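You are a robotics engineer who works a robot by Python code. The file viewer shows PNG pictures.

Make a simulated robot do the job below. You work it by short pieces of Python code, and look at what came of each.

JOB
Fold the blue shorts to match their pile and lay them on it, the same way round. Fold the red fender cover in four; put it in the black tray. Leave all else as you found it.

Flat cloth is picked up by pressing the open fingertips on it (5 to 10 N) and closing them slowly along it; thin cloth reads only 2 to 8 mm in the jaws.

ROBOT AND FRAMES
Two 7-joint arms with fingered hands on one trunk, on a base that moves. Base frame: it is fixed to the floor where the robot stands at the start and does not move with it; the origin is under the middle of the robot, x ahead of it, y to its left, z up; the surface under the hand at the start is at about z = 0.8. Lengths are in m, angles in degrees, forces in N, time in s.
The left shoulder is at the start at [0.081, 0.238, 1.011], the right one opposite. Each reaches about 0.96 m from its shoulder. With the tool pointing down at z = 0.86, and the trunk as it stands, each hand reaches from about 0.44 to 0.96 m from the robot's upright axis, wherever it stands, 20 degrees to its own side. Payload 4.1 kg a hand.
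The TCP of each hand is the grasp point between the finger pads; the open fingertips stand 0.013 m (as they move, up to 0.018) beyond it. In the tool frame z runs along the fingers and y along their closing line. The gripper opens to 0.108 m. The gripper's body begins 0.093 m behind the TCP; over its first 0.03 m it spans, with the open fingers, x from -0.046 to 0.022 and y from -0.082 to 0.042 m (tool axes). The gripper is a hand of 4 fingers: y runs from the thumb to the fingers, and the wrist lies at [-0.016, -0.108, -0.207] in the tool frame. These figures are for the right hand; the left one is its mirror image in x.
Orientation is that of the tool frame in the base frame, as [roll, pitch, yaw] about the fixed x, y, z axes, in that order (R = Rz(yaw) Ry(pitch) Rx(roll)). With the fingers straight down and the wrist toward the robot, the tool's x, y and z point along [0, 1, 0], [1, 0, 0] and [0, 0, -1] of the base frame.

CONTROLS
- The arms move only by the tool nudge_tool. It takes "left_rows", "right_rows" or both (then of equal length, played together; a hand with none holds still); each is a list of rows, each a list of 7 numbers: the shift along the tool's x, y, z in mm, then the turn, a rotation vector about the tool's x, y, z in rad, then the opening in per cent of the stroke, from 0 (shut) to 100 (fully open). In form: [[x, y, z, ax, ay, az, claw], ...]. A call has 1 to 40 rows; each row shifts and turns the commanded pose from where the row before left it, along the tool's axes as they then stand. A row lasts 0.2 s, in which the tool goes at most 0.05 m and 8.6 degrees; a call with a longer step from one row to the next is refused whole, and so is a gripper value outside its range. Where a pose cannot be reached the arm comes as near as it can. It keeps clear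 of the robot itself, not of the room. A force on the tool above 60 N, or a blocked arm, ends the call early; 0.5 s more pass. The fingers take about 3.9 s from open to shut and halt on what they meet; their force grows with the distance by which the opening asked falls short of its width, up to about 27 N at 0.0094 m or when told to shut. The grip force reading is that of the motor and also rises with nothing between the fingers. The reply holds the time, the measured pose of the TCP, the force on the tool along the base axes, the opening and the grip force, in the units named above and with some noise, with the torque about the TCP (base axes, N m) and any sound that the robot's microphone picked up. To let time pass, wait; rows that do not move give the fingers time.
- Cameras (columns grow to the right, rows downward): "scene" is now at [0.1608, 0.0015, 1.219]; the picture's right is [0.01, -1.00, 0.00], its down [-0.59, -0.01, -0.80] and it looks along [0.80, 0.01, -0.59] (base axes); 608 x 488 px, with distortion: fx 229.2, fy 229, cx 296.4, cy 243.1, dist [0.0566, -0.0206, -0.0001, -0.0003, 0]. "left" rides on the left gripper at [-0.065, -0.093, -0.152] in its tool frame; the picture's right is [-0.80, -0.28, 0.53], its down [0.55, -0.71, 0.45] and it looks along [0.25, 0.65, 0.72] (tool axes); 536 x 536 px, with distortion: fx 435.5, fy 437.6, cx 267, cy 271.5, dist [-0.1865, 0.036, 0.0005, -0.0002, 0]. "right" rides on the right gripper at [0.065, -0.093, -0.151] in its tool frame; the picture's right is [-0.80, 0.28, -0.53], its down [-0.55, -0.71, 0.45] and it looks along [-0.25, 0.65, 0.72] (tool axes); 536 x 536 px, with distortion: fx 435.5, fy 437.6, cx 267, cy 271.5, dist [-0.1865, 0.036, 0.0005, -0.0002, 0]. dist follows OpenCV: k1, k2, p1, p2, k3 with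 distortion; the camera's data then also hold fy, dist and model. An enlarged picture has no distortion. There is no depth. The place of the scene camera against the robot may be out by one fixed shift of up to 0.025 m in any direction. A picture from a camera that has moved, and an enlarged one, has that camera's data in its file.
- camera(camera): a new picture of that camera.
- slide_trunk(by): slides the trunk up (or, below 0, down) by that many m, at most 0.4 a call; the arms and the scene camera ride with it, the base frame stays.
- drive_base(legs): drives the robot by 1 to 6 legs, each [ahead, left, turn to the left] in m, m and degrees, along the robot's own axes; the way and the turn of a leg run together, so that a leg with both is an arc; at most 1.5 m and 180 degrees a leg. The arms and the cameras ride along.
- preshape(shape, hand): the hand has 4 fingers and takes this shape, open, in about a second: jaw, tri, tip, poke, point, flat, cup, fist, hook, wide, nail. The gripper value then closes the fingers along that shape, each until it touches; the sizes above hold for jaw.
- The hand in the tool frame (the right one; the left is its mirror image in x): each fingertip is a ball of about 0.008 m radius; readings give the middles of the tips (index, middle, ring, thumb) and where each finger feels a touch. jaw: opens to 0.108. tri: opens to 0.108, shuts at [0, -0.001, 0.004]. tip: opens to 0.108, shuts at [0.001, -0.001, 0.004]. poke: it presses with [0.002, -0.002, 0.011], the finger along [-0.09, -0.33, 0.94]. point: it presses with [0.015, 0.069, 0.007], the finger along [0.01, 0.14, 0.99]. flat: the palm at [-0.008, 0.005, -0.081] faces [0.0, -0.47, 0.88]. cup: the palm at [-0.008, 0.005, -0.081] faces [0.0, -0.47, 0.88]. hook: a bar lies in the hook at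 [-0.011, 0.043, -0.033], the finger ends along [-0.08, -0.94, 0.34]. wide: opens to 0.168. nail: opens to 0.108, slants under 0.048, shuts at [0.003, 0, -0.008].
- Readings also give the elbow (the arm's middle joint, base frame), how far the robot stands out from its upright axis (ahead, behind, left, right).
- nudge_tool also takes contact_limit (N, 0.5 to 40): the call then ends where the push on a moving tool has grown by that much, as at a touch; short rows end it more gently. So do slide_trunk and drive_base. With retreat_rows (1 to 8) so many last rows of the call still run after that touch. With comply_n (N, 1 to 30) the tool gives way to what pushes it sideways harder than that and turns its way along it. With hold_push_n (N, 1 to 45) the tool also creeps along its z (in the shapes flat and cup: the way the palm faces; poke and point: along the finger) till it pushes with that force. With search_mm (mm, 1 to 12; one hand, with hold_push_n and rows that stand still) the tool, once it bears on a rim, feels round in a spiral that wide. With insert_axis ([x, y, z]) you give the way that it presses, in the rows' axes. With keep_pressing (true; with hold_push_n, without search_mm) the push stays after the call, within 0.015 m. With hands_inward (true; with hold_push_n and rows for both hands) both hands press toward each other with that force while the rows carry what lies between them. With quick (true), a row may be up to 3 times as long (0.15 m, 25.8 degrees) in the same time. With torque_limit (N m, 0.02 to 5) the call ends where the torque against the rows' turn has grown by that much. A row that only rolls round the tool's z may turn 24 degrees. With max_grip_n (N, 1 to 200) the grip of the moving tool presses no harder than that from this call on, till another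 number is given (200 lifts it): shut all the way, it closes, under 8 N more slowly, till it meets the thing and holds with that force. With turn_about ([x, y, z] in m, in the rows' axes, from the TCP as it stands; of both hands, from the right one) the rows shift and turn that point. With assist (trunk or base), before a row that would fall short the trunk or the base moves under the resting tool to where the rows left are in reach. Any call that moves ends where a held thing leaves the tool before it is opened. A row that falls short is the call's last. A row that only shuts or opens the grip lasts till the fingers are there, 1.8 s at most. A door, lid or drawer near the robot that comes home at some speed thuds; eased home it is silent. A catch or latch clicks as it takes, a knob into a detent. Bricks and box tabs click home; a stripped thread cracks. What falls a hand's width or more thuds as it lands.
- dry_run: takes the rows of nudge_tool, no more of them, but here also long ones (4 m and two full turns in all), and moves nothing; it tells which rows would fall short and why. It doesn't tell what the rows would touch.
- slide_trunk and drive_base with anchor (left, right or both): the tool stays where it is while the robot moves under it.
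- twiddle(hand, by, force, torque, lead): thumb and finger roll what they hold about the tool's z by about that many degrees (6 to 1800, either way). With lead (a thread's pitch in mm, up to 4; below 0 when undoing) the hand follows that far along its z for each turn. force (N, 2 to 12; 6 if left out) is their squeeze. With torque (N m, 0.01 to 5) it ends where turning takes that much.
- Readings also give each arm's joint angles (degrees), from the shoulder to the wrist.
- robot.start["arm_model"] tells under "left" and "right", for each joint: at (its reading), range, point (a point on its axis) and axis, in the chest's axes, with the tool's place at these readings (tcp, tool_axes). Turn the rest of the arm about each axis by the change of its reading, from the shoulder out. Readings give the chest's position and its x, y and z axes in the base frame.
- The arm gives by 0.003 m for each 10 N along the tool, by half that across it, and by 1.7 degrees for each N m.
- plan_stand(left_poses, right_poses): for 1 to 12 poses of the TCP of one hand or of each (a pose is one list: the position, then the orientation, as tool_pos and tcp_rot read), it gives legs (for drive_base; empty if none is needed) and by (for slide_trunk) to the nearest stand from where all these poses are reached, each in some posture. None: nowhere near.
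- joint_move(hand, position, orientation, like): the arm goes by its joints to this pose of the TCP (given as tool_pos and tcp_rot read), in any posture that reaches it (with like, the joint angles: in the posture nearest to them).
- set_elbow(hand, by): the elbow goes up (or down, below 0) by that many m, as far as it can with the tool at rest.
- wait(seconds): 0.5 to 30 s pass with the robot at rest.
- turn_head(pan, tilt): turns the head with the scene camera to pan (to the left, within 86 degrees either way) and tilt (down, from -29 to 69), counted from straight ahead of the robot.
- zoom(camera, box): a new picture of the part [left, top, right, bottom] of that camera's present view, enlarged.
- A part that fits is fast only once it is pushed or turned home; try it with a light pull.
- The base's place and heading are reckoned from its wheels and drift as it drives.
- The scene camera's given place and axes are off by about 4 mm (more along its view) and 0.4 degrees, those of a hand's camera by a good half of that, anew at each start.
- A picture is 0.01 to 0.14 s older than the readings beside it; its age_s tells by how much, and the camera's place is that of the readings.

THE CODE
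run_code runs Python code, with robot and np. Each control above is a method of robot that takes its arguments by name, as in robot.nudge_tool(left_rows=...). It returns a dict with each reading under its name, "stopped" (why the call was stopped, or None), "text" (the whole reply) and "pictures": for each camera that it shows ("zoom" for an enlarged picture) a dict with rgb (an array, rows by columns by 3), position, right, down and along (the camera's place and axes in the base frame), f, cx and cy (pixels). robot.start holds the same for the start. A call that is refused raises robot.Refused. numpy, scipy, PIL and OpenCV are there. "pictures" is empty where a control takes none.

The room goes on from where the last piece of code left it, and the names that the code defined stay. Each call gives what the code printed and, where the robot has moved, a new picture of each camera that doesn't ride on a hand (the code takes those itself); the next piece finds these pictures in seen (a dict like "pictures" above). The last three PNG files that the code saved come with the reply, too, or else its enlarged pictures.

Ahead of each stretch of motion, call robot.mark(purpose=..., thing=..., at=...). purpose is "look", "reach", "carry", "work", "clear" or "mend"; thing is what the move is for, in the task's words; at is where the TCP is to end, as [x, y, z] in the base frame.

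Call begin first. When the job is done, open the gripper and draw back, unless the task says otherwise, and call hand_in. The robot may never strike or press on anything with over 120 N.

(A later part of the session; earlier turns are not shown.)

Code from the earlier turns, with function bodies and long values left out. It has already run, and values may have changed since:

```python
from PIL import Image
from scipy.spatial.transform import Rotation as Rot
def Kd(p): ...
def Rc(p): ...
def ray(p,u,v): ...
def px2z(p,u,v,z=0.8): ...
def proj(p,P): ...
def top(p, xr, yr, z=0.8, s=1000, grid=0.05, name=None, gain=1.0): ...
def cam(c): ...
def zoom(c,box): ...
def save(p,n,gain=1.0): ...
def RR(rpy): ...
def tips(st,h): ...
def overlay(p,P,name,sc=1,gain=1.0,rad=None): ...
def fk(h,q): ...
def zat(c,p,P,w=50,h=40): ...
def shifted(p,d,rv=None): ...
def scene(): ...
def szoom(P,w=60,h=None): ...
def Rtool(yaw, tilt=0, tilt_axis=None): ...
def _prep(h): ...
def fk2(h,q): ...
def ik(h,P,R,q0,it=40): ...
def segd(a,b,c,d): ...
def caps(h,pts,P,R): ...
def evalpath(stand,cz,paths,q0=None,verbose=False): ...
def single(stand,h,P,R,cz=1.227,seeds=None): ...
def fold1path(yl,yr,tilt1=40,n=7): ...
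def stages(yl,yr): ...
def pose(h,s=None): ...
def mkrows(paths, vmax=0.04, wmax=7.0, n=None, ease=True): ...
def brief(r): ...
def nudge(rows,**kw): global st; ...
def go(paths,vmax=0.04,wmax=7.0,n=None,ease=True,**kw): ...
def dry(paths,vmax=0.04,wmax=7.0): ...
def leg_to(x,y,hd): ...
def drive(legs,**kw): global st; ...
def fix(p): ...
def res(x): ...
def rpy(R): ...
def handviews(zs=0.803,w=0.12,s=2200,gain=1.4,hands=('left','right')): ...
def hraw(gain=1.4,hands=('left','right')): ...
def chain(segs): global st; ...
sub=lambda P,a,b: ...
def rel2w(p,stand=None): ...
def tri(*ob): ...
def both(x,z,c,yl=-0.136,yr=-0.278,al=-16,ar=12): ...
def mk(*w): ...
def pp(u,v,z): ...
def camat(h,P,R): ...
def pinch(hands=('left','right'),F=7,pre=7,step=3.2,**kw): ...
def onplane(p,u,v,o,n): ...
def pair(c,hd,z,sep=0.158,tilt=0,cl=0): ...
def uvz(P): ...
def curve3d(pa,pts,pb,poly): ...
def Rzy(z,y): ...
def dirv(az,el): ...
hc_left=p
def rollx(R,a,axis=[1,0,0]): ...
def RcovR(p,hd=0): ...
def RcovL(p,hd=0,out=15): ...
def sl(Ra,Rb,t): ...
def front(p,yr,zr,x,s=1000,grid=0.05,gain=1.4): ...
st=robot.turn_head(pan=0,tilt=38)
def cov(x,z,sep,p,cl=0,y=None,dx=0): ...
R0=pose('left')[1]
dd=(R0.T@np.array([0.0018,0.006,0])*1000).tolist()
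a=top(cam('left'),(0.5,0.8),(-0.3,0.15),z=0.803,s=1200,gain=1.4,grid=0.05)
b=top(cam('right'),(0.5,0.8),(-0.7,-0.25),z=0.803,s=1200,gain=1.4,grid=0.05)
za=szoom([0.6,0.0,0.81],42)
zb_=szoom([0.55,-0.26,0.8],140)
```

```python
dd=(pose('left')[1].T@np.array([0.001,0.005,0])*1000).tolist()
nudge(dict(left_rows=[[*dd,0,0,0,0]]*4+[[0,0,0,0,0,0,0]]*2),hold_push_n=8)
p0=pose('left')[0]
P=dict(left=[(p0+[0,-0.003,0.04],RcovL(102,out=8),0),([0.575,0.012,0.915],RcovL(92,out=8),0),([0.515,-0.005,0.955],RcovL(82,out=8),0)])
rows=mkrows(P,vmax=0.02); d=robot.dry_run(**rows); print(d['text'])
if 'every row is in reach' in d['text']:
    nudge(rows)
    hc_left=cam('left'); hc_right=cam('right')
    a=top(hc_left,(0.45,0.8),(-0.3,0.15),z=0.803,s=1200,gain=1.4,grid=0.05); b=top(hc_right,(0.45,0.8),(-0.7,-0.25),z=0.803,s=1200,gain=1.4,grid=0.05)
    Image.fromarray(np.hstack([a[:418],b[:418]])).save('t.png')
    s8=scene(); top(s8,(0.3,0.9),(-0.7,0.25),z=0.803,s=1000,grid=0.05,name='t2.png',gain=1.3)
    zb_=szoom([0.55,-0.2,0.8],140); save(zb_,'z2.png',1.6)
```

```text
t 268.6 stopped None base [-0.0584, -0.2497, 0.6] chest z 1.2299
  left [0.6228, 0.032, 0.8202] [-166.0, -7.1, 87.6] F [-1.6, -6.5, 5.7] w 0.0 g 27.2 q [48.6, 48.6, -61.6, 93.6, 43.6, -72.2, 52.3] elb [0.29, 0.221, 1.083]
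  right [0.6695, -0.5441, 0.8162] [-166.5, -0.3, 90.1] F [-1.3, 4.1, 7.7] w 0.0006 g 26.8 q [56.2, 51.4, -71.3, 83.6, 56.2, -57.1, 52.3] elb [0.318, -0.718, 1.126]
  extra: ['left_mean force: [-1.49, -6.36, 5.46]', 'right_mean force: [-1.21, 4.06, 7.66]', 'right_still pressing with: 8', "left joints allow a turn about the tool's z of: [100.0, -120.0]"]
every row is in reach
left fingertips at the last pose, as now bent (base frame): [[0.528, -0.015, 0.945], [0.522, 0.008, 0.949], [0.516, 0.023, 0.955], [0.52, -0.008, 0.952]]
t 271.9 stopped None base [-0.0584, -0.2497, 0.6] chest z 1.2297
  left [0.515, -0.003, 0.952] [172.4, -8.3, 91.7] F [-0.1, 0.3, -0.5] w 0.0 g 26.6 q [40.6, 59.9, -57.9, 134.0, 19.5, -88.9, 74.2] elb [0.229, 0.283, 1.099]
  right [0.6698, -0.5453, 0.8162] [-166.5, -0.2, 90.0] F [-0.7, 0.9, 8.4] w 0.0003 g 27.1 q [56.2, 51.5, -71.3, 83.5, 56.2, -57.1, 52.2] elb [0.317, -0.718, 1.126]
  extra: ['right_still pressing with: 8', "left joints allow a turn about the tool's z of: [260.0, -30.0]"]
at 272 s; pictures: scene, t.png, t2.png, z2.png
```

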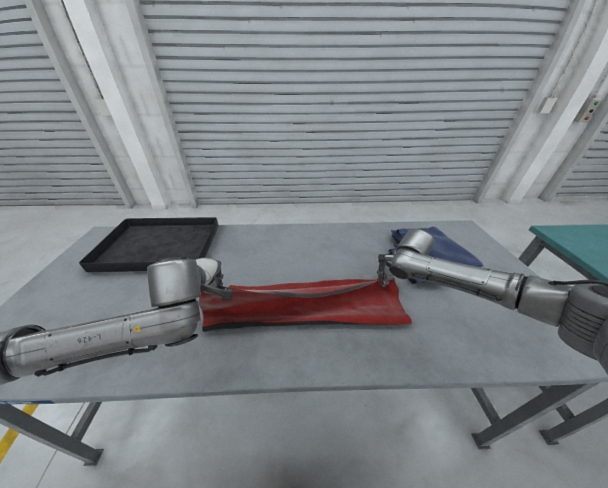

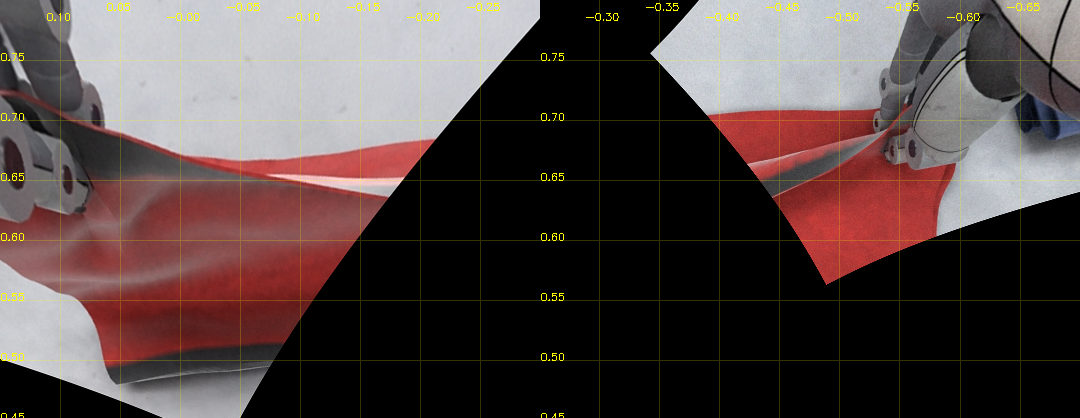

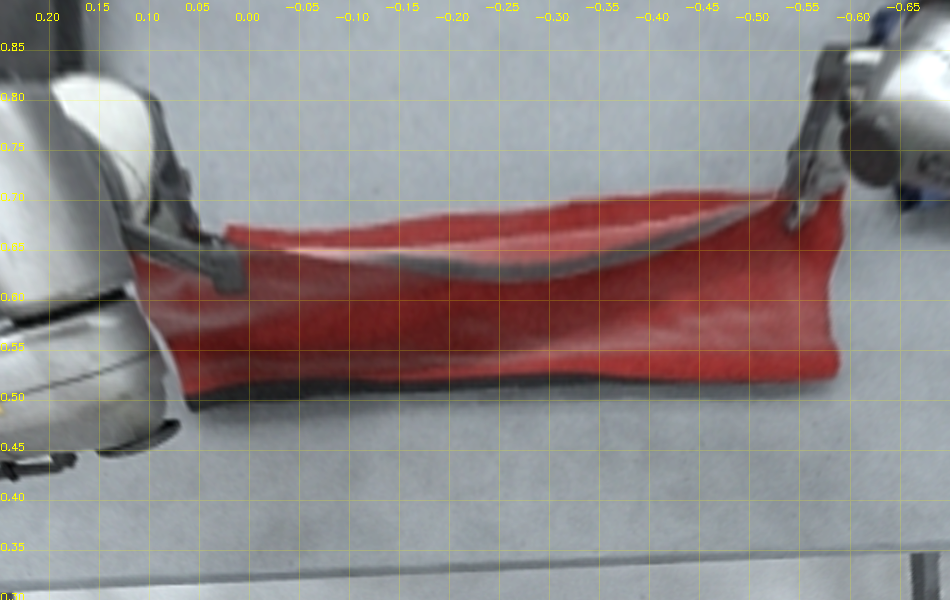

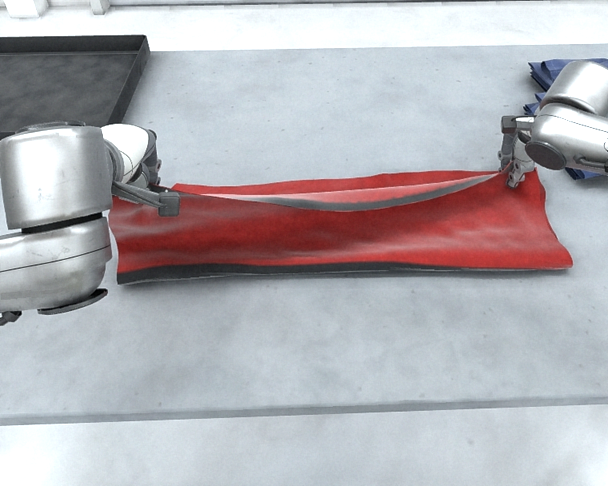

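```python
robot.mark(purpose='work',thing='red fender cover, matching the corners',at=[0.662,0.006,0.82])
P=dict(left=[([0.59,0.0,0.925],RcovL(95,out=8),0),([0.65,0.005,0.865],RcovL(108,out=8),0),([0.664,0.005,0.822],RcovL(112,out=8),0)])
rows=mkrows(P,vmax=0.02); d=robot.dry_run(**rows); print(d['text'])
if 'every row is in reach' in d['text']:
    nudge(rows)
    nudge(dict(left_rows=[[0,0,0,0,0,0,0]]*5),hold_push_n=5,keep_pressing=True)
    go(dict(right=[([0.671,-0.549,0.832],RcovR(108),0),([0.675,-0.565,0.833],RcovR(113),0)]),vmax=0.012)
    hc_left=cam('left'); hc_right=cam('right')
    a=top(hc_left,(0.45,0.8),(-0.3,0.15),z=0.803,s=1200,gain=1.4,grid=0.05); b=top(hc_right,(0.45,0.8),(-0.7,-0.25),z=0.803,s=1200,gain=1.4,grid=0.05)
    Image.fromarray(np.hstack([a[:418],b[:418]])).save('t.png')
    zb_=szoom([0.55,-0.26,0.8],140); save(zb_,'z2.png',1.6)
```

```text
every row is in reach
left fingertips at the last pose, as now bent (base frame): [[0.674, -0.006, 0.81], [0.669, 0.015, 0.816], [0.667, 0.031, 0.825], [0.67, 0.0, 0.819]]
t 275.3 stopped None base [-0.0584, -0.2497, 0.6] chest z 1.2293
  left [0.665, 0.0047, 0.8219] [-158.2, -7.4, 86.9] F [-0.2, 1.8, 1.2] w 0.0 g 26.7 q [57.0, 39.2, -62.9, 76.3, 53.3, -75.7, 43.7] elb [0.341, 0.157, 1.094]
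  right [0.6698, -0.5454, 0.8162] [-166.5, -0.2, 90.1] F [-0.1, 1.1, 8.3] w 0.0003 g 27.3 q [56.2, 51.6, -71.3, 83.7, 56.2, -57.1, 52.3] elb [0.317, -0.719, 1.126]
  extra: ['right_still pressing with: 8', "left joints allow a turn about the tool's z of: [60.0, -80.0]"]
t 276.9 stopped None base [-0.0584, -0.2497, 0.6] chest z 1.2293
  left [0.6649, 0.0049, 0.821] [-158.3, -7.3, 86.9] F [0.4, 0.9, 4.4] w 0.0 g 27.4 q [56.8, 39.2, -62.9, 76.3, 53.1, -75.5, 43.7] elb [0.34, 0.157, 1.094]
  right [0.6697, -0.5454, 0.8162] [-166.5, -0.2, 90.1] F [0.1, 1.1, 8.2] w 0.0003 g 27.0 q [56.2, 51.6, -71.3, 83.7, 56.2, -57.1, 52.3] elb [0.317, -0.719, 1.126]
  extra: ['left_mean force: [0.16, 1.2, 3.2]', 'left_still pressing with: 5', 'right_mean force: [-0.05, 1.11, 8.29]', 'right_still pressing with: 8', "left joints allow a turn about the tool's z of: [60.0, -80.0]"]
rows 5
t 278.4 stopped None base [-0.0584, -0.2497, 0.6] chest z 1.2292
  left [0.6645, 0.0043, 0.8211] [-158.3, -7.4, 86.9] F [0.5, -0.1, 3.1] w 0.0 g 26.4 q [56.8, 39.3, -62.8, 76.7, 53.1, -75.7, 43.9] elb [0.34, 0.158, 1.094]
  right [0.6737, -0.5654, 0.8292] [-156.9, 0.1, 89.9] F [-1.2, 0.3, 1.1] w 0.0 g 27.4 q [61.0, 48.9, -70.8, 73.6, 70.2, -64.5, 40.2] elb [0.339, -0.697, 1.142]
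  extra: ['left_still pressing with: 5', "right joints allow a turn about the tool's z of: [80.0, -50.0]"]
at 279 s; pictures: scene, t.png, z2.png
```

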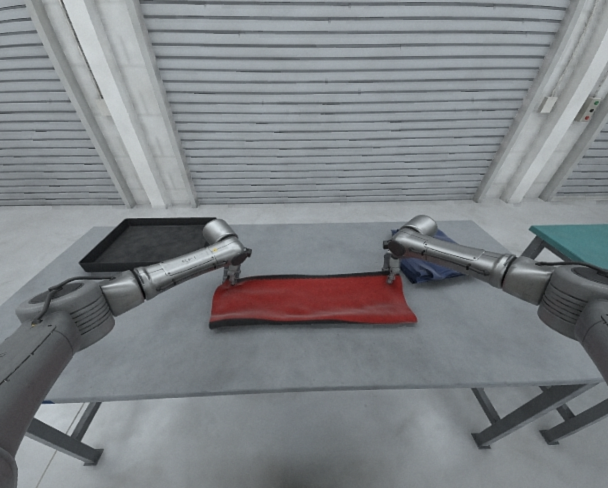

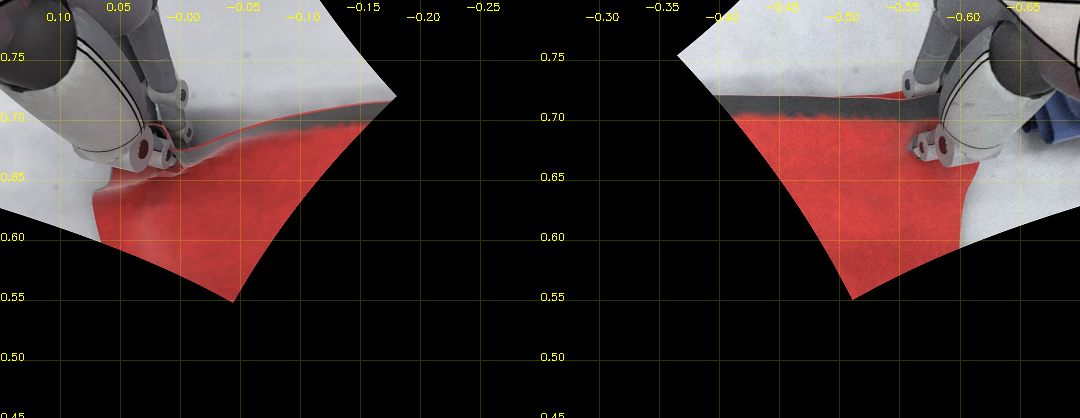

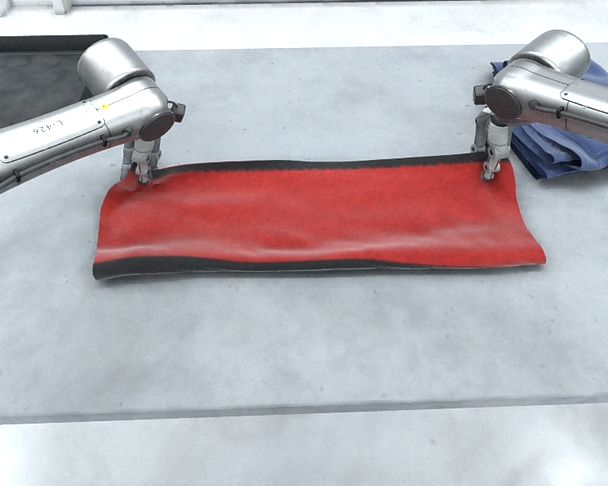

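```python
robot.mark(purpose='clear',thing='red fender cover',at=[0.68,-0.27,0.95])
P=dict(left=[([0.675,0.005,0.834],RcovL(110,out=8),30),([0.728,0.005,0.834],RcovL(96,out=4),45),([0.72,-0.01,0.9],RcovL(90,out=0),55),([0.66,-0.02,1.0],Rtool(-20),70)],
       right=[([0.686,-0.563,0.836],RcovR(110),30),([0.745,-0.558,0.836],RcovR(96),45),([0.735,-0.545,0.9],RcovR(90),55),([0.66,-0.52,1.0],Rtool(25),70)])
rows=chain([(sub(P,0,1),dict(n=6,ease=False)),(sub(P,1,4),dict(vmax=0.028))])
d=robot.dry_run(**rows); print(d['text'])
if 'every row is in reach' in d['text']:
    nudge(rows)
    hraw()
    s8=scene(); top(s8,(0.3,0.9),(-0.7,0.25),z=0.807,s=1000,grid=0.05,name='t2.png',gain=1.3)
    zb_=szoom([0.58,-0.26,0.8],130); save(zb_,'z2.png',1.6)
```

```text
every row is in reach
left fingertips at the last pose, as now bent (base frame): [[0.669, -0.035, 0.992], [0.669, -0.013, 0.993], [0.67, 0.005, 0.998], [0.664, -0.025, 0.998]]
right fingertips at the last pose, as now bent (base frame): [[0.665, -0.506, 0.995], [0.67, -0.528, 0.998], [0.675, -0.543, 1.0], [0.661, -0.517, 1.0]]
t 283.3 stopped None base [-0.0584, -0.2497, 0.6] chest z 1.2296
  left [0.6601, -0.0202, 0.9983] [-179.7, 0.1, 70.0] F [-0.1, -0.7, 0.3] w 0.0675 g 0.1 q [57.0, 56.2, -52.5, 104.2, 56.4, -65.6, 38.5] elb [0.299, 0.246, 1.156]
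  right [0.6609, -0.5202, 0.9996] [-179.7, 0.1, 114.9] F [-1.1, -0.9, 0.3] w 0.0678 g 0.2 q [63.8, 66.6, -65.1, 103.8, 66.6, -52.6, 32.9] elb [0.286, -0.775, 1.219]
  extra: ["left joints allow a turn about the tool's z of: [120.0, -150.0]", "right joints allow a turn about the tool's z of: [160.0, -110.0]"]
at 283 s; pictures: scene, h.png, t2.png, z2.png
```

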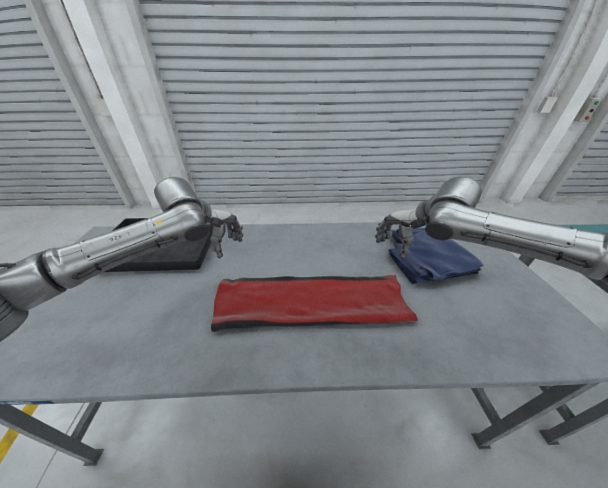

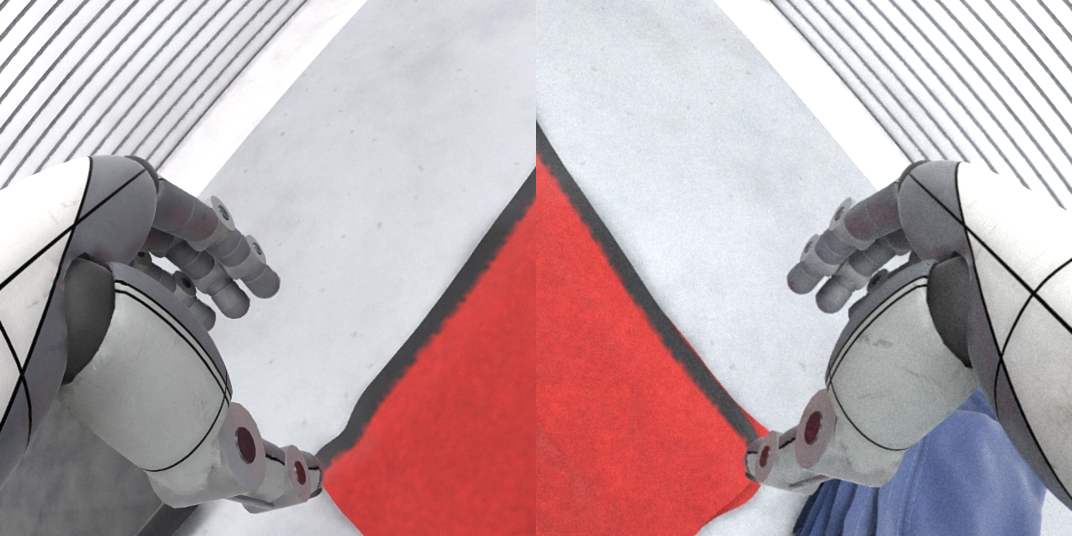

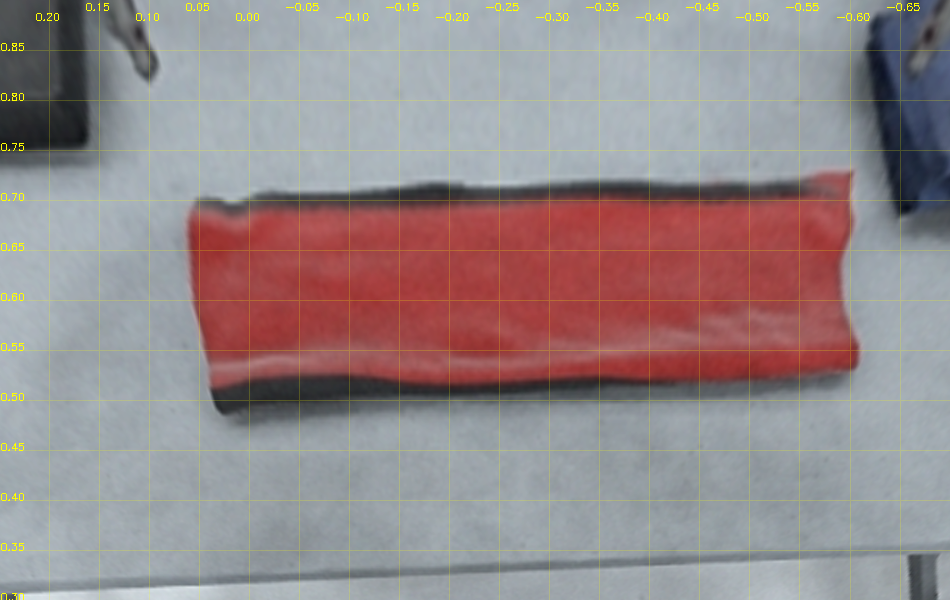

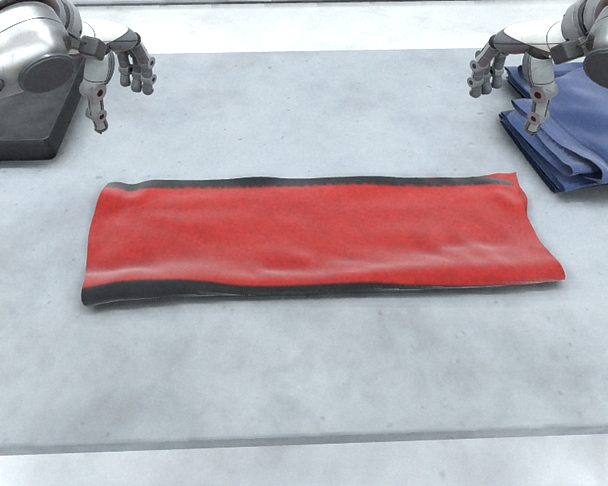

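```python
p=scene()
save(p,'s.png',1.0)
print(brief(st))
import inspect
```

```text
t 283.3 stopped None base [-0.0584, -0.2497, 0.6] chest z 1.2296
  left [0.6601, -0.0202, 0.9983] [-179.7, 0.1, 70.0] F [-0.1, -0.7, 0.3] w 0.0675 g 0.1 q [57.0, 56.2, -52.5, 104.2, 56.4, -65.6, 38.5] elb [0.299, 0.246, 1.156]
  right [0.6609, -0.5202, 0.9996] [-179.7, 0.1, 114.9] F [-1.1, -0.9, 0.3] w 0.0678 g 0.2 q [63.8, 66.6, -65.1, 103.8, 66.6, -52.6, 32.9] elb [0.286, -0.775, 1.219]
  extra: ["left joints allow a turn about the tool's z of: [120.0, -150.0]", "right joints allow a turn about the tool's z of: [160.0, -110.0]"]
None
at 283 s; pictures: s.png
```

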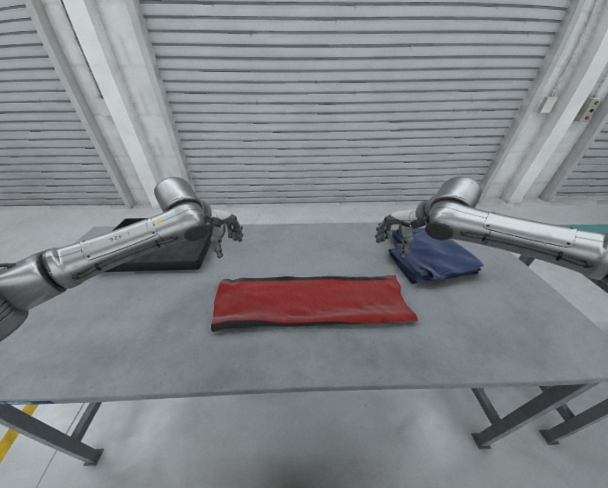

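```python
z=szoom([0.6,-0.275,0.8],130,100)
top(z,(0.42,0.82),(-0.68,0.14),z=0.805,s=1500,grid=0.05,name='a.png',gain=1.4)
save(z,'b.png',1.4)
z2=szoom([0.9,0.36,0.83],75,60)
save(z2,'c.png',1.8)
```

```text
at 283 s; pictures: a.png, b.png, c.png
```

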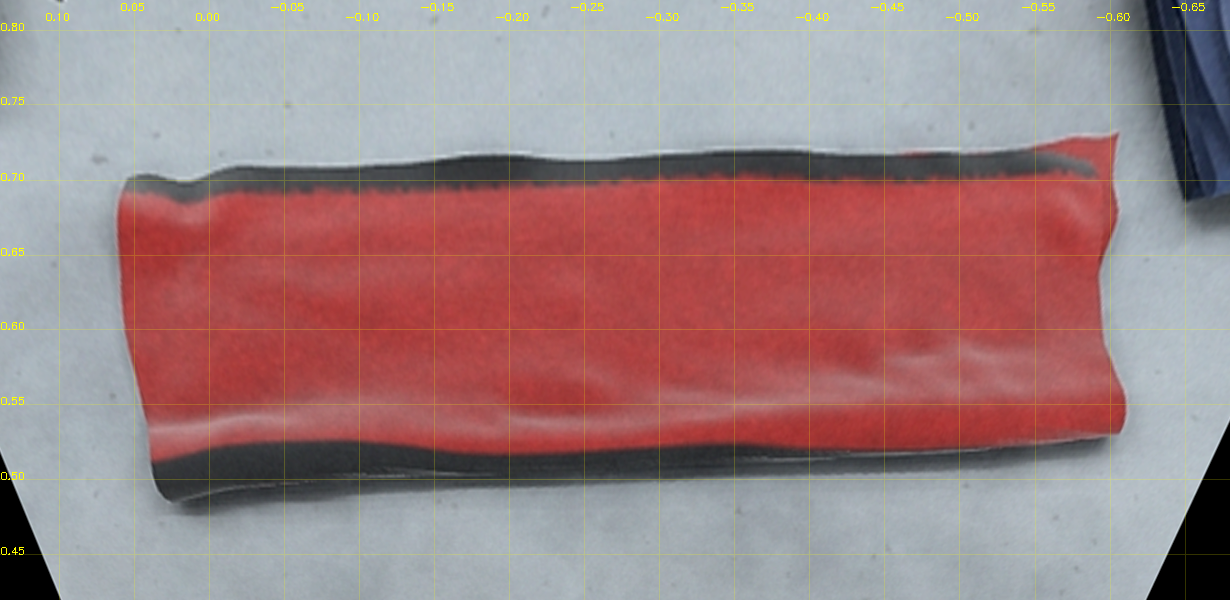

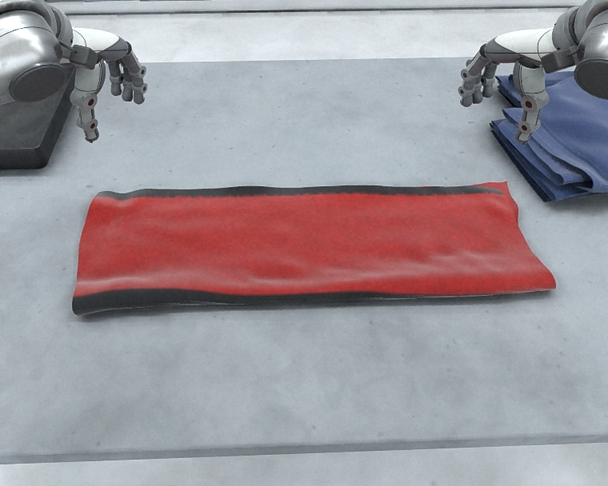

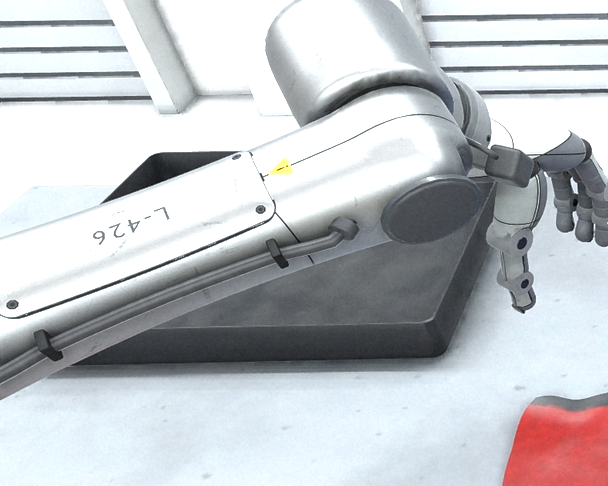

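```python
for u,v,zz in [(440,357,0.8),(435,322,0.86),(152,153,0.86),(55,337,0.86),(70,365,0.8)]:
    print((u,v),np.round(px2z(z2,u,v,zz),3))
def pr(c,z,hd=90,tilt=0,out=0,cl=0,sep=0.158):
    L,R=pair(np.array(c,float),hd,z,sep,tilt,cl)
    Ro=Rot.from_rotvec(np.radians(-out)*np.array([np.cos(np.radians(hd)),np.sin(np.radians(hd)),0])).as_matrix()
    return (L[0],Ro@L[1],cl),(R[0],Ro@R[1],cl)
L,R=pr((0.9,0.4),0.9,90,20,0); print('tilt20 tool z',R[1][:,2].round(2))
L,R=pr((0.9,0.4),0.9,90,0,15); print('out15 tool z',R[1][:,2].round(2))
```

```text
(440, 357) [0.758 0.165 0.8  ]
(435, 322) [0.744 0.149 0.86 ]
(152, 153) [1.039 0.592 0.86 ]
(55, 337) [0.721 0.494 0.86 ]
(70, 365) [0.744 0.526 0.8  ]
tilt20 tool z [ 0.    0.34 -0.94]
out15 tool z [ 0.26  0.   -0.97]
at 283 s; pictures: none, as the robot has not moved
```

```python
import time, itertools
def laypath(xc,out,tl,hd=90):
    W=[pr((xc,0.22),1.16,hd,0,out),pr((xc,0.34),1.0,hd,tl/2,out),pr((xc,0.49),0.828,hd,tl,out)]
    return {'left':[w[0][:2] for w in W],'right':[w[1][:2] for w in W]}
t0=time.time(); res=[]
for out in (0,):
  for hd in (20,30,40,50):
    for y in (0.0,0.06,0.12,0.18,0.24):
      for cz in (1.15,1.25):
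        w=evalpath((0.16,y,hd),cz,laypath(0.885,out,0))
        res.append((out,hd,y,cz,w))
print(time.time()-t0)
for r in res:
    w=r[-1]; print(r[:4],{k:round(float(v),3) for k,v in w.items()})
```

```text
0.9689674377441406
(0, 20, 0.0, 1.15) {'err': 0.184, 'lim': 0.951, 'aa': -0.041, 'body': 0.223}
(0, 20, 0.0, 1.25) {'err': 0.196, 'lim': 0.837, 'aa': -0.025, 'body': 0.243}
(0, 20, 0.06, 1.15) {'err': 0.136, 'lim': 0.873, 'aa': -0.037, 'body': 0.246}
(0, 20, 0.06, 1.25) {'err': 0.162, 'lim': 0.922, 'aa': -0.025, 'body': 0.232}
(0, 20, 0.12, 1.15) {'err': 0.1, 'lim': 0.895, 'aa': -0.03, 'body': 0.217}
(0, 20, 0.12, 1.25) {'err': 0.124, 'lim': 0.857, 'aa': -0.02, 'body': 0.232}
(0, 20, 0.18, 1.15) {'err': 0.071, 'lim': 0.933, 'aa': -0.028, 'body': 0.182}
(0, 20, 0.18, 1.25) {'err': 0.098, 'lim': 0.905, 'aa': -0.019, 'body': 0.2}
(0, 20, 0.24, 1.15) {'err': 0.036, 'lim': 0.99, 'aa': -0.032, 'body': 0.147}
(0, 20, 0.24, 1.25) {'err': 0.06, 'lim': 0.933, 'aa': -0.023, 'body': 0.159}
(0, 30, 0.0, 1.15) {'err': 0.125, 'lim': 0.882, 'aa': -0.015, 'body': 0.227}
(0, 30, 0.0, 1.25) {'err': 0.157, 'lim': 0.857, 'aa': -0.025, 'body': 0.244}
(0, 30, 0.06, 1.15) {'err': 0.094, 'lim': 0.902, 'aa': -0.011, 'body': 0.197}
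(0, 30, 0.06, 1.25) {'err': 0.12, 'lim': 0.867, 'aa': -0.018, 'body': 0.215}
(0, 30, 0.12, 1.15) {'err': 0.057, 'lim': 0.937, 'aa': -0.008, 'body': 0.157}
(0, 30, 0.12, 1.25) {'err': 0.079, 'lim': 0.888, 'aa': -0.01, 'body': 0.181}
(0, 30, 0.18, 1.15) {'err': 0.026, 'lim': 0.966, 'aa': -0.011, 'body': 0.139}
(0, 30, 0.18, 1.25) {'err': 0.053, 'lim': 0.977, 'aa': -0.007, 'body': 0.13}
(0, 30, 0.24, 1.15) {'err': 0.212, 'lim': 0.987, 'aa': -0.02, 'body': 0.101}
(0, 30, 0.24, 1.25) {'err': 0.219, 'lim': 0.987, 'aa': -0.013, 'body': 0.119}
(0, 40, 0.0, 1.15) {'err': 0.095, 'lim': 0.898, 'aa': -0.006, 'body': 0.15}
(0, 40, 0.0, 1.25) {'err': 0.125, 'lim': 0.88, 'aa': -0.011, 'body': 0.185}
(0, 40, 0.06, 1.15) {'err': 0.052, 'lim': 0.915, 'aa': -0.005, 'body': 0.134}
(0, 40, 0.06, 1.25) {'err': 0.084, 'lim': 0.933, 'aa': -0.009, 'body': 0.147}
(0, 40, 0.12, 1.15) {'err': 0.051, 'lim': 0.925, 'aa': -0.005, 'body': 0.13}
(0, 40, 0.12, 1.25) {'err': 0.269, 'lim': 0.987, 'aa': -0.005, 'body': 0.121}
(0, 40, 0.18, 1.15) {'err': 0.239, 'lim': 0.987, 'aa': -0.005, 'body': 0.093}
(0, 40, 0.18, 1.25) {'err': 0.232, 'lim': 0.987, 'aa': -0.005, 'body': 0.112}
(0, 40, 0.24, 1.15) {'err': 0.271, 'lim': 0.987, 'aa': -0.016, 'body': 0.083}
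(0, 40, 0.24, 1.25) {'err': 0.349, 'lim': 0.987, 'aa': -0.011, 'body': 0.101}
(0, 50, 0.0, 1.15) {'err': 0.079, 'lim': 0.987, 'aa': -0.005, 'body': 0.128}
(0, 50, 0.0, 1.25) {'err': 0.114, 'lim': 0.987, 'aa': -0.005, 'body': 0.124}
(0, 50, 0.06, 1.15) {'err': 0.101, 'lim': 0.987, 'aa': -0.005, 'body': 0.124}
(0, 50, 0.06, 1.25) {'err': 0.28, 'lim': 0.987, 'aa': -0.005, 'body': 0.117}
(0, 50, 0.12, 1.15) {'err': 0.28, 'lim': 0.987, 'aa': -0.005, 'body': 0.085}
(0, 50, 0.12, 1.25) {'err': 0.312, 'lim': 0.987, 'aa': -0.005, 'body': 0.108}
(0, 50, 0.18, 1.15) {'err': 0.335, 'lim': 0.987, 'aa': -0.007, 'body': 0.075}
(0, 50, 0.18, 1.25) {'err': 0.358, 'lim': 0.987, 'aa': -0.005, 'body': 0.093}
(0, 50, 0.24, 1.15) {'err': 0.395, 'lim': 0.987, 'aa': -0.021, 'body': 0.069}
(0, 50, 0.24, 1.25) {'err': 0.433, 'lim': 0.987, 'aa': -0.012, 'body': 0.083}
at 283 s; pictures: none, as the robot has not moved
```

```python
def pr2(c,z,hd=90,tilt=0,oL=0,oR=0,cl=0,sep=0.158,toe=(-9.4,6.6)):
    c=np.array(c,float); f=np.array([np.cos(np.radians(hd)),np.sin(np.radians(hd)),0]); e=np.array([-f[1],f[0]])
    out=[]
    for s,o,t in((1,oL,toe[0]),(-1,oR,toe[1])):
        R=Rot.from_rotvec(np.radians(tilt)*np.r_[-e,0]).as_matrix()@Rot.from_rotvec(np.radians(-o)*f).as_matrix()@Rtool(hd+t)
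        out.append((np.r_[c+s*e*sep/2,z],R,cl))
    return out
def laypath(xc,oL,oR,tl,hd=90,toe=(-9.4,6.6)):
    W=[pr2((xc,0.22),1.16,hd,0,oL,oR,toe=toe),pr2((xc,0.34),1.0,hd,tl/2,oL,oR,toe=toe),pr2((xc,0.49),0.828,hd,tl,oL,oR,toe=toe)]
    return {'left':[w[0][:2] for w in W],'right':[w[1][:2] for w in W]}
res=[]
for oL,oR,toe in ((15,10,(-9.4,6.6)),(20,15,(-9.4,6.6)),(20,15,(-12,0)),(25,20,(-9.4,3)),(25,15,(-6,0))):
 for tl in (0,-20):
  for hd in (20,27,35,42):
    for y in (0.06,0.12,0.18,0.24):
      for cz in (1.10,1.18,1.25):
        w=evalpath((0.16,y,hd),cz,laypath(0.89,oL,oR,tl,toe=toe))
        res.append((oL,oR,toe,tl,hd,y,cz,w))
ok=[r for r in res if r[-1]['err']<0.003]
ok.sort(key=lambda r:(r[0],r[1],r[2],r[3],-r[-1]['aa']))
for r in ok:
    w=r[-1]; print(r[:-1],{k:round(float(v),3) for k,v in w.items()})
```

```text
'err': 0.001, 'lim': 0.844, 'aa': 0.006, 'body': 0.189}
(20, 15, (-9.4, 6.6), 0, 27, 0.24, 1.25) {'err': 0.0, 'lim': 0.955, 'aa': 0.006, 'body': 0.165}
(20, 15, (-9.4, 6.6), 0, 35, 0.12, 1.1) {'err': 0.0, 'lim': 0.87, 'aa': 0.006, 'body': 0.178}
(20, 15, (-9.4, 6.6), 0, 35, 0.12, 1.18) {'err': 0.0, 'lim': 0.892, 'aa': 0.006, 'body': 0.191}
(20, 15, (-9.4, 6.6), 0, 35, 0.18, 1.1) {'err': 0.0, 'lim': 0.888, 'aa': 0.006, 'body': 0.135}
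(20, 15, (-9.4, 6.6), 0, 35, 0.18, 1.18) {'err': 0.0, 'lim': 0.906, 'aa': 0.006, 'body': 0.152}
(20, 15, (-9.4, 6.6), 0, 35, 0.18, 1.25) {'err': 0.0, 'lim': 0.911, 'aa': 0.006, 'body': 0.162}
(20, 15, (-9.4, 6.6), 0, 27, 0.24, 1.18) {'err': 0.0, 'lim': 0.947, 'aa': 0.005, 'body': 0.154}
(20, 15, (-9.4, 6.6), 0, 20, 0.24, 1.18) {'err': 0.0, 'lim': 0.981, 'aa': 0.0, 'body': 0.189}
(20, 15, (-9.4, 6.6), 0, 27, 0.24, 1.1) {'err': 0.0, 'lim': 0.944, 'aa': -0.002, 'body': 0.136}
(20, 15, (-9.4, 6.6), 0, 20, 0.24, 1.1) {'err': 0.0, 'lim': 0.976, 'aa': -0.008, 'body': 0.176}
(25, 15, (-6, 0), -20, 42, 0.18, 1.1) {'err': 0.0, 'lim': 0.974, 'aa': 0.003, 'body': 0.094}
(25, 15, (-6, 0), -20, 42, 0.18, 1.18) {'err': 0.0, 'lim': 0.955, 'aa': 0.003, 'body': 0.116}
(25, 15, (-6, 0), -20, 42, 0.18, 1.25) {'err': 0.0, 'lim': 0.977, 'aa': 0.003, 'body': 0.125}
(25, 15, (-6, 0), -20, 27, 0.24, 1.1) {'err': 0.0, 'lim': 0.976, 'aa': 0.003, 'body': 0.145}
(25, 15, (-6, 0), -20, 35, 0.18, 1.1) {'err': 0.0, 'lim': 0.931, 'aa': 0.003, 'body': 0.145}
(25, 15, (-6, 0), -20, 35, 0.18, 1.18) {'err': 0.0, 'lim': 0.95, 'aa': 0.003, 'body': 0.159}
(25, 15, (-6, 0), -20, 35, 0.24, 1.18) {'err': 0.0, 'lim': 0.974, 'aa': 0.003, 'body': 0.11}
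(25, 15, (-6, 0), -20, 42, 0.12, 1.1) {'err': 0.0, 'lim': 0.883, 'aa': 0.003, 'body': 0.146}
(25, 15, (-6, 0), -20, 42, 0.12, 1.18) {'err': 0.0, 'lim': 0.9, 'aa': 0.003, 'body': 0.16}
(25, 15, (-6, 0), 0, 42, 0.18, 1.1) {'err': 0.0, 'lim': 0.974, 'aa': 0.003, 'body': 0.094}
(25, 15, (-6, 0), 0, 42, 0.18, 1.18) {'err': 0.0, 'lim': 0.955, 'aa': 0.003, 'body': 0.116}
(25, 15, (-6, 0), 0, 42, 0.18, 1.25) {'err': 0.0, 'lim': 0.977, 'aa': 0.003, 'body': 0.125}
(25, 15, (-6, 0), 0, 27, 0.18, 1.1) {'err': 0.0, 'lim': 0.962, 'aa': 0.003, 'body': 0.187}
(25, 15, (-6, 0), 0, 27, 0.18, 1.18) {'err': 0.0, 'lim': 0.985, 'aa': 0.003, 'body': 0.199}
(25, 15, (-6, 0), 0, 27, 0.24, 1.1) {'err': 0.0, 'lim': 0.977, 'aa': 0.003, 'body': 0.145}
(25, 15, (-6, 0), 0, 27, 0.24, 1.18) {'err': 0.0, 'lim': 0.99, 'aa': 0.003, 'body': 0.16}
(25, 15, (-6, 0), 0, 27, 0.24, 1.25) {'err': 0.0, 'lim': 0.99, 'aa': 0.003, 'body': 0.171}
(25, 15, (-6, 0), 0, 20, 0.18, 1.1) {'err': 0.0, 'lim': 0.991, 'aa': 0.003, 'body': 0.216}
(25, 15, (-6, 0), 0, 27, 0.12, 1.1) {'err': 0.003, 'lim': 0.949, 'aa': 0.003, 'body': 0.22}
(25, 15, (-6, 0), 0, 27, 0.18, 1.25) {'err': 0.003, 'lim': 0.982, 'aa': 0.003, 'body': 0.209}
(25, 15, (-6, 0), 0, 35, 0.24, 1.18) {'err': 0.0, 'lim': 0.974, 'aa': 0.003, 'body': 0.11}
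(25, 15, (-6, 0), 0, 35, 0.18, 1.1) {'err': 0.0, 'lim': 0.926, 'aa': 0.003, 'body': 0.145}
(25, 15, (-6, 0), 0, 35, 0.18, 1.18) {'err': 0.0, 'lim': 0.946, 'aa': 0.003, 'body': 0.159}
(25, 15, (-6, 0), 0, 35, 0.18, 1.25) {'err': 0.0, 'lim': 0.945, 'aa': 0.003, 'body': 0.169}
(25, 15, (-6, 0), 0, 35, 0.12, 1.1) {'err': 0.0, 'lim': 0.913, 'aa': 0.003, 'body': 0.185}
(25, 15, (-6, 0), 0, 35, 0.12, 1.18) {'err': 0.0, 'lim': 0.93, 'aa': 0.003, 'body': 0.198}
(25, 15, (-6, 0), 0, 42, 0.06, 1.1) {'err': 0.0, 'lim': 0.861, 'aa': 0.003, 'body': 0.183}
(25, 15, (-6, 0), 0, 42, 0.06, 1.18) {'err': 0.0, 'lim': 0.874, 'aa': 0.003, 'body': 0.196}
(25, 15, (-6, 0), 0, 42, 0.12, 1.1) {'err': 0.0, 'lim': 0.883, 'aa': 0.003, 'body': 0.146}
(25, 15, (-6, 0), 0, 42, 0.12, 1.18) {'err': 0.0, 'lim': 0.901, 'aa': 0.003, 'body': 0.16}
(25, 15, (-6, 0), 0, 42, 0.12, 1.25) {'err': 0.0, 'lim': 0.9, 'aa': 0.003, 'body': 0.168}
(25, 15, (-6, 0), 0, 20, 0.24, 1.1) {'err': 0.002, 'lim': 0.993, 'aa': 0.001, 'body': 0.181}
(25, 20, (-9.4, 3), -20, 27, 0.24, 1.1) {'err': 0.0, 'lim': 0.967, 'aa': 0.001, 'body': 0.152}
(25, 20, (-9.4, 3), -20, 27, 0.24, 1.18) {'err': 0.0, 'lim': 0.987, 'aa': 0.001, 'body': 0.165}
(25, 20, (-9.4, 3), -20, 27, 0.24, 1.25) {'err': 0.0, 'lim': 0.982, 'aa': 0.001, 'body': 0.175}
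(25, 20, (-9.4, 3), -20, 27, 0.18, 1.1) {'err': 0.0, 'lim': 0.957, 'aa': 0.001, 'body': 0.192}
(25, 20, (-9.4, 3), -20, 42, 0.18, 1.1) {'err': 0.0, 'lim': 0.944, 'aa': 0.001, 'body': 0.106}
(25, 20, (-9.4, 3), -20, 42, 0.18, 1.18) {'err': 0.0, 'lim': 0.938, 'aa': 0.001, 'body': 0.123}
(25, 20, (-9.4, 3), -20, 42, 0.18, 1.25) {'err': 0.0, 'lim': 0.963, 'aa': 0.001, 'body': 0.131}
(25, 20, (-9.4, 3), -20, 35, 0.18, 1.1) {'err': 0.0, 'lim': 0.921, 'aa': 0.001, 'body': 0.151}
(25, 20, (-9.4, 3), -20, 35, 0.18, 1.18) {'err': 0.0, 'lim': 0.938, 'aa': 0.001, 'body': 0.165}
(25, 20, (-9.4, 3), -20, 35, 0.18, 1.25) {'err': 0.0, 'lim': 0.933, 'aa': 0.001, 'body': 0.173}
(25, 20, (-9.4, 3), -20, 42, 0.12, 1.1) {'err': 0.0, 'lim': 0.873, 'aa': 0.001, 'body': 0.153}
(25, 20, (-9.4, 3), -20, 42, 0.12, 1.18) {'err': 0.0, 'lim': 0.889, 'aa': 0.001, 'body': 0.165}
(25, 20, (-9.4, 3), -20, 35, 0.24, 1.1) {'err': 0.0, 'lim': 0.977, 'aa': 0.001, 'body': 0.095}
(25, 20, (-9.4, 3), -20, 35, 0.24, 1.18) {'err': 0.0, 'lim': 0.955, 'aa': 0.001, 'body': 0.117}
(25, 20, (-9.4, 3), -20, 35, 0.24, 1.25) {'err': 0.0, 'lim': 0.976, 'aa': 0.001, 'body': 0.126}
(25, 20, (-9.4, 3), 0, 42, 0.18, 1.1) {'err': 0.0, 'lim': 0.944, 'aa': 0.001, 'body': 0.106}
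(25, 20, (-9.4, 3), 0, 42, 0.18, 1.18) {'err': 0.0, 'lim': 0.938, 'aa': 0.001, 'body': 0.123}
(25, 20, (-9.4, 3), 0, 42, 0.18, 1.25) {'err': 0.0, 'lim': 0.963, 'aa': 0.001, 'body': 0.131}
(25, 20, (-9.4, 3), 0, 27, 0.24, 1.1) {'err': 0.0, 'lim': 0.965, 'aa': 0.001, 'body': 0.152}
(25, 20, (-9.4, 3), 0, 27, 0.24, 1.18) {'err': 0.0, 'lim': 0.978, 'aa': 0.001, 'body': 0.165}
(25, 20, (-9.4, 3), 0, 27, 0.24, 1.25) {'err': 0.0, 'lim': 0.977, 'aa': 0.001, 'body': 0.175}
(25, 20, (-9.4, 3), 0, 27, 0.12, 1.1) {'err': 0.0, 'lim': 0.937, 'aa': 0.001, 'body': 0.225}
(25, 20, (-9.4, 3), 0, 27, 0.18, 1.1) {'err': 0.0, 'lim': 0.951, 'aa': 0.001, 'body': 0.192}
(25, 20, (-9.4, 3), 0, 27, 0.18, 1.18) {'err': 0.0, 'lim': 0.972, 'aa': 0.001, 'body': 0.203}
(25, 20, (-9.4, 3), 0, 27, 0.18, 1.25) {'err': 0.0, 'lim': 0.967, 'aa': 0.001, 'body': 0.213}
(25, 20, (-9.4, 3), 0, 42, 0.06, 1.1) {'err': 0.0, 'lim': 0.849, 'aa': 0.001, 'body': 0.188}
(25, 20, (-9.4, 3), 0, 42, 0.06, 1.18) {'err': 0.0, 'lim': 0.86, 'aa': 0.001, 'body': 0.2}
(25, 20, (-9.4, 3), 0, 42, 0.06, 1.25) {'err': 0.003, 'lim': 0.872, 'aa': 0.001, 'body': 0.208}
(25, 20, (-9.4, 3), 0, 42, 0.12, 1.1) {'err': 0.0, 'lim': 0.872, 'aa': 0.001, 'body': 0.153}
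(25, 20, (-9.4, 3), 0, 42, 0.12, 1.18) {'err': 0.0, 'lim': 0.889, 'aa': 0.001, 'body': 0.165}
(25, 20, (-9.4, 3), 0, 42, 0.12, 1.25) {'err': 0.0, 'lim': 0.887, 'aa': 0.001, 'body': 0.173}
(25, 20, (-9.4, 3), 0, 20, 0.18, 1.1) {'err': 0.0, 'lim': 0.98, 'aa': 0.001, 'body': 0.22}
(25, 20, (-9.4, 3), 0, 35, 0.06, 1.1) {'err': 0.0, 'lim': 0.879, 'aa': 0.001, 'body': 0.223}
(25, 20, (-9.4, 3), 0, 35, 0.12, 1.1) {'err': 0.0, 'lim': 0.901, 'aa': 0.001, 'body': 0.19}
(25, 20, (-9.4, 3), 0, 35, 0.12, 1.18) {'err': 0.0, 'lim': 0.916, 'aa': 0.001, 'body': 0.202}
(25, 20, (-9.4, 3), 0, 35, 0.18, 1.1) {'err': 0.0, 'lim': 0.915, 'aa': 0.001, 'body': 0.151}
(25, 20, (-9.4, 3), 0, 35, 0.18, 1.18) {'err': 0.0, 'lim': 0.934, 'aa': 0.001, 'body': 0.165}
(25, 20, (-9.4, 3), 0, 35, 0.18, 1.25) {'err': 0.0, 'lim': 0.931, 'aa': 0.001, 'body': 0.173}
(25, 20, (-9.4, 3), 0, 35, 0.24, 1.1) {'err': 0.0, 'lim': 0.977, 'aa': 0.001, 'body': 0.095}
(25, 20, (-9.4, 3), 0, 35, 0.24, 1.18) {'err': 0.0, 'lim': 0.954, 'aa': 0.001, 'body': 0.117}
(25, 20, (-9.4, 3), 0, 35, 0.12, 1.25) {'err': 0.0, 'lim': 0.906, 'aa': 0.001, 'body': 0.211}
(25, 20, (-9.4, 3), 0, 35, 0.24, 1.25) {'err': 0.0, 'lim': 0.976, 'aa': 0.001, 'body': 0.126}
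(25, 20, (-9.4, 3), 0, 20, 0.24, 1.1) {'err': 0.0, 'lim': 0.985, 'aa': -0.0, 'body': 0.186}
at 283 s; pictures: none, as the robot has not moved
```

```python
for r in ok:
    if r[0]<=20 and r[2]==(-9.4,6.6) and r[-1]['lim']<0.93:
        w=r[-1]; print(r[:-1],{k:round(float(v),3) for k,v in w.items()})
def pickpath(c=(0.604,-0.281),hd=93,sep=0.154,oL=18,oR=13):
    W=[pr2(c,0.92,hd,sep=sep),pr2(c,0.815,hd,sep=sep),pr2(c,1.0,hd,0,oL/2,oR/2,sep=sep),pr2(c,1.19,hd,0,oL,oR,sep=sep)]
    return {'left':[w[0][:2] for w in W],'right':[w[1][:2] for w in W]}
print()
for hd in (35,):
  for x in (-0.08,-0.03,0.02):
    for y in (-0.35,-0.42,-0.5):
      for cz in (1.12,1.2):
        w=evalpath((x,y,hd),cz,pickpath()); print(hd,x,y,cz,{k:round(float(v),3) for k,v in w.items()})
```

```text
(15, 10, (-9.4, 6.6), 0, 42, 0.06, 1.1) {'err': 0.002, 'lim': 0.86, 'aa': 0.007, 'body': 0.156}
(15, 10, (-9.4, 6.6), 0, 42, 0.12, 1.18) {'err': 0.0, 'lim': 0.911, 'aa': 0.007, 'body': 0.136}
(15, 10, (-9.4, 6.6), 0, 42, 0.12, 1.25) {'err': 0.0, 'lim': 0.923, 'aa': 0.007, 'body': 0.147}
(15, 10, (-9.4, 6.6), 0, 35, 0.18, 1.18) {'err': 0.0, 'lim': 0.904, 'aa': 0.007, 'body': 0.137}
(15, 10, (-9.4, 6.6), 0, 35, 0.18, 1.25) {'err': 0.0, 'lim': 0.915, 'aa': 0.007, 'body': 0.149}
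(15, 10, (-9.4, 6.6), 0, 35, 0.12, 1.1) {'err': 0.0, 'lim': 0.882, 'aa': 0.007, 'body': 0.163}
(15, 10, (-9.4, 6.6), 0, 27, 0.24, 1.25) {'err': 0.0, 'lim': 0.924, 'aa': 0.003, 'body': 0.153}
(15, 10, (-9.4, 6.6), 0, 27, 0.18, 1.1) {'err': 0.0, 'lim': 0.897, 'aa': 0.0, 'body': 0.169}
(15, 10, (-9.4, 6.6), 0, 27, 0.24, 1.18) {'err': 0.0, 'lim': 0.917, 'aa': -0.0, 'body': 0.141}
(20, 15, (-9.4, 6.6), -20, 42, 0.12, 1.1) {'err': 0.0, 'lim': 0.876, 'aa': 0.006, 'body': 0.135}
(20, 15, (-9.4, 6.6), -20, 35, 0.18, 1.1) {'err': 0.0, 'lim': 0.886, 'aa': 0.006, 'body': 0.135}
(20, 15, (-9.4, 6.6), -20, 35, 0.18, 1.18) {'err': 0.0, 'lim': 0.909, 'aa': 0.006, 'body': 0.152}
(20, 15, (-9.4, 6.6), 0, 42, 0.12, 1.1) {'err': 0.0, 'lim': 0.876, 'aa': 0.006, 'body': 0.135}
(20, 15, (-9.4, 6.6), 0, 42, 0.12, 1.18) {'err': 0.0, 'lim': 0.87, 'aa': 0.006, 'body': 0.152}
(20, 15, (-9.4, 6.6), 0, 42, 0.12, 1.25) {'err': 0.0, 'lim': 0.893, 'aa': 0.006, 'body': 0.161}
(20, 15, (-9.4, 6.6), 0, 27, 0.18, 1.1) {'err': 0.0, 'lim': 0.924, 'aa': 0.006, 'body': 0.181}
(20, 15, (-9.4, 6.6), 0, 42, 0.06, 1.1) {'err': 0.0, 'lim': 0.849, 'aa': 0.006, 'body': 0.174}
(20, 15, (-9.4, 6.6), 0, 42, 0.06, 1.18) {'err': 0.001, 'lim': 0.844, 'aa': 0.006, 'body': 0.189}
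(20, 15, (-9.4, 6.6), 0, 35, 0.12, 1.1) {'err': 0.0, 'lim': 0.87, 'aa': 0.006, 'body': 0.178}
(20, 15, (-9.4, 6.6), 0, 35, 0.12, 1.18) {'err': 0.0, 'lim': 0.892, 'aa': 0.006, 'body': 0.191}
(20, 15, (-9.4, 6.6), 0, 35, 0.18, 1.1) {'err': 0.0, 'lim': 0.888, 'aa': 0.006, 'body': 0.135}
(20, 15, (-9.4, 6.6), 0, 35, 0.18, 1.18) {'err': 0.0, 'lim': 0.906, 'aa': 0.006, 'body': 0.152}
(20, 15, (-9.4, 6.6), 0, 35, 0.18, 1.25) {'err': 0.0, 'lim': 0.911, 'aa': 0.006, 'body': 0.162}

35 -0.08 -0.35 1.12 {'err': 0.043, 'lim': 0.987, 'aa': -0.009, 'body': 0.156}
35 -0.08 -0.35 1.2 {'err': 0.147, 'lim': 0.987, 'aa': -0.009, 'body': 0.16}
35 -0.08 -0.42 1.12 {'err': 0.0, 'lim': 0.887, 'aa': -0.009, 'body': 0.193}
35 -0.08 -0.42 1.2 {'err': 0.0, 'lim': 0.95, 'aa': -0.009, 'body': 0.178}
35 -0.08 -0.5 1.12 {'err': 0.0, 'lim': 0.852, 'aa': -0.009, 'body': 0.234}
35 -0.08 -0.5 1.2 {'err': 0.0, 'lim': 0.896, 'aa': -0.009, 'body': 0.224}
35 -0.03 -0.35 1.12 {'err': 0.0, 'lim': 0.93, 'aa': -0.009, 'body': 0.167}
35 -0.03 -0.35 1.2 {'err': 0.0, 'lim': 0.982, 'aa': -0.009, 'body': 0.165}
35 -0.03 -0.42 1.12 {'err': 0.0, 'lim': 0.911, 'aa': -0.009, 'body': 0.204}
35 -0.03 -0.42 1.2 {'err': 0.0, 'lim': 0.942, 'aa': -0.009, 'body': 0.207}
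35 -0.03 -0.5 1.12 {'err': 0.0, 'lim': 0.898, 'aa': -0.009, 'body': 0.239}
35 -0.03 -0.5 1.2 {'err': 0.0, 'lim': 0.925, 'aa': -0.009, 'body': 0.239}
35 0.02 -0.35 1.12 {'err': 0.0, 'lim': 0.954, 'aa': -0.009, 'body': 0.166}
35 0.02 -0.35 1.2 {'err': 0.0, 'lim': 0.992, 'aa': -0.009, 'body': 0.169}
35 0.02 -0.42 1.12 {'err': 0.0, 'lim': 0.951, 'aa': -0.009, 'body': 0.191}
35 0.02 -0.42 1.2 {'err': 0.0, 'lim': 0.989, 'aa': -0.009, 'body': 0.192}
35 0.02 -0.5 1.12 {'err': 0.0, 'lim': 0.938, 'aa': -0.009, 'body': 0.222}
35 0.02 -0.5 1.2 {'err': 0.0, 'lim': 0.971, 'aa': -0.009, 'body': 0.22}
at 283 s; pictures: none, as the robot has not moved
```

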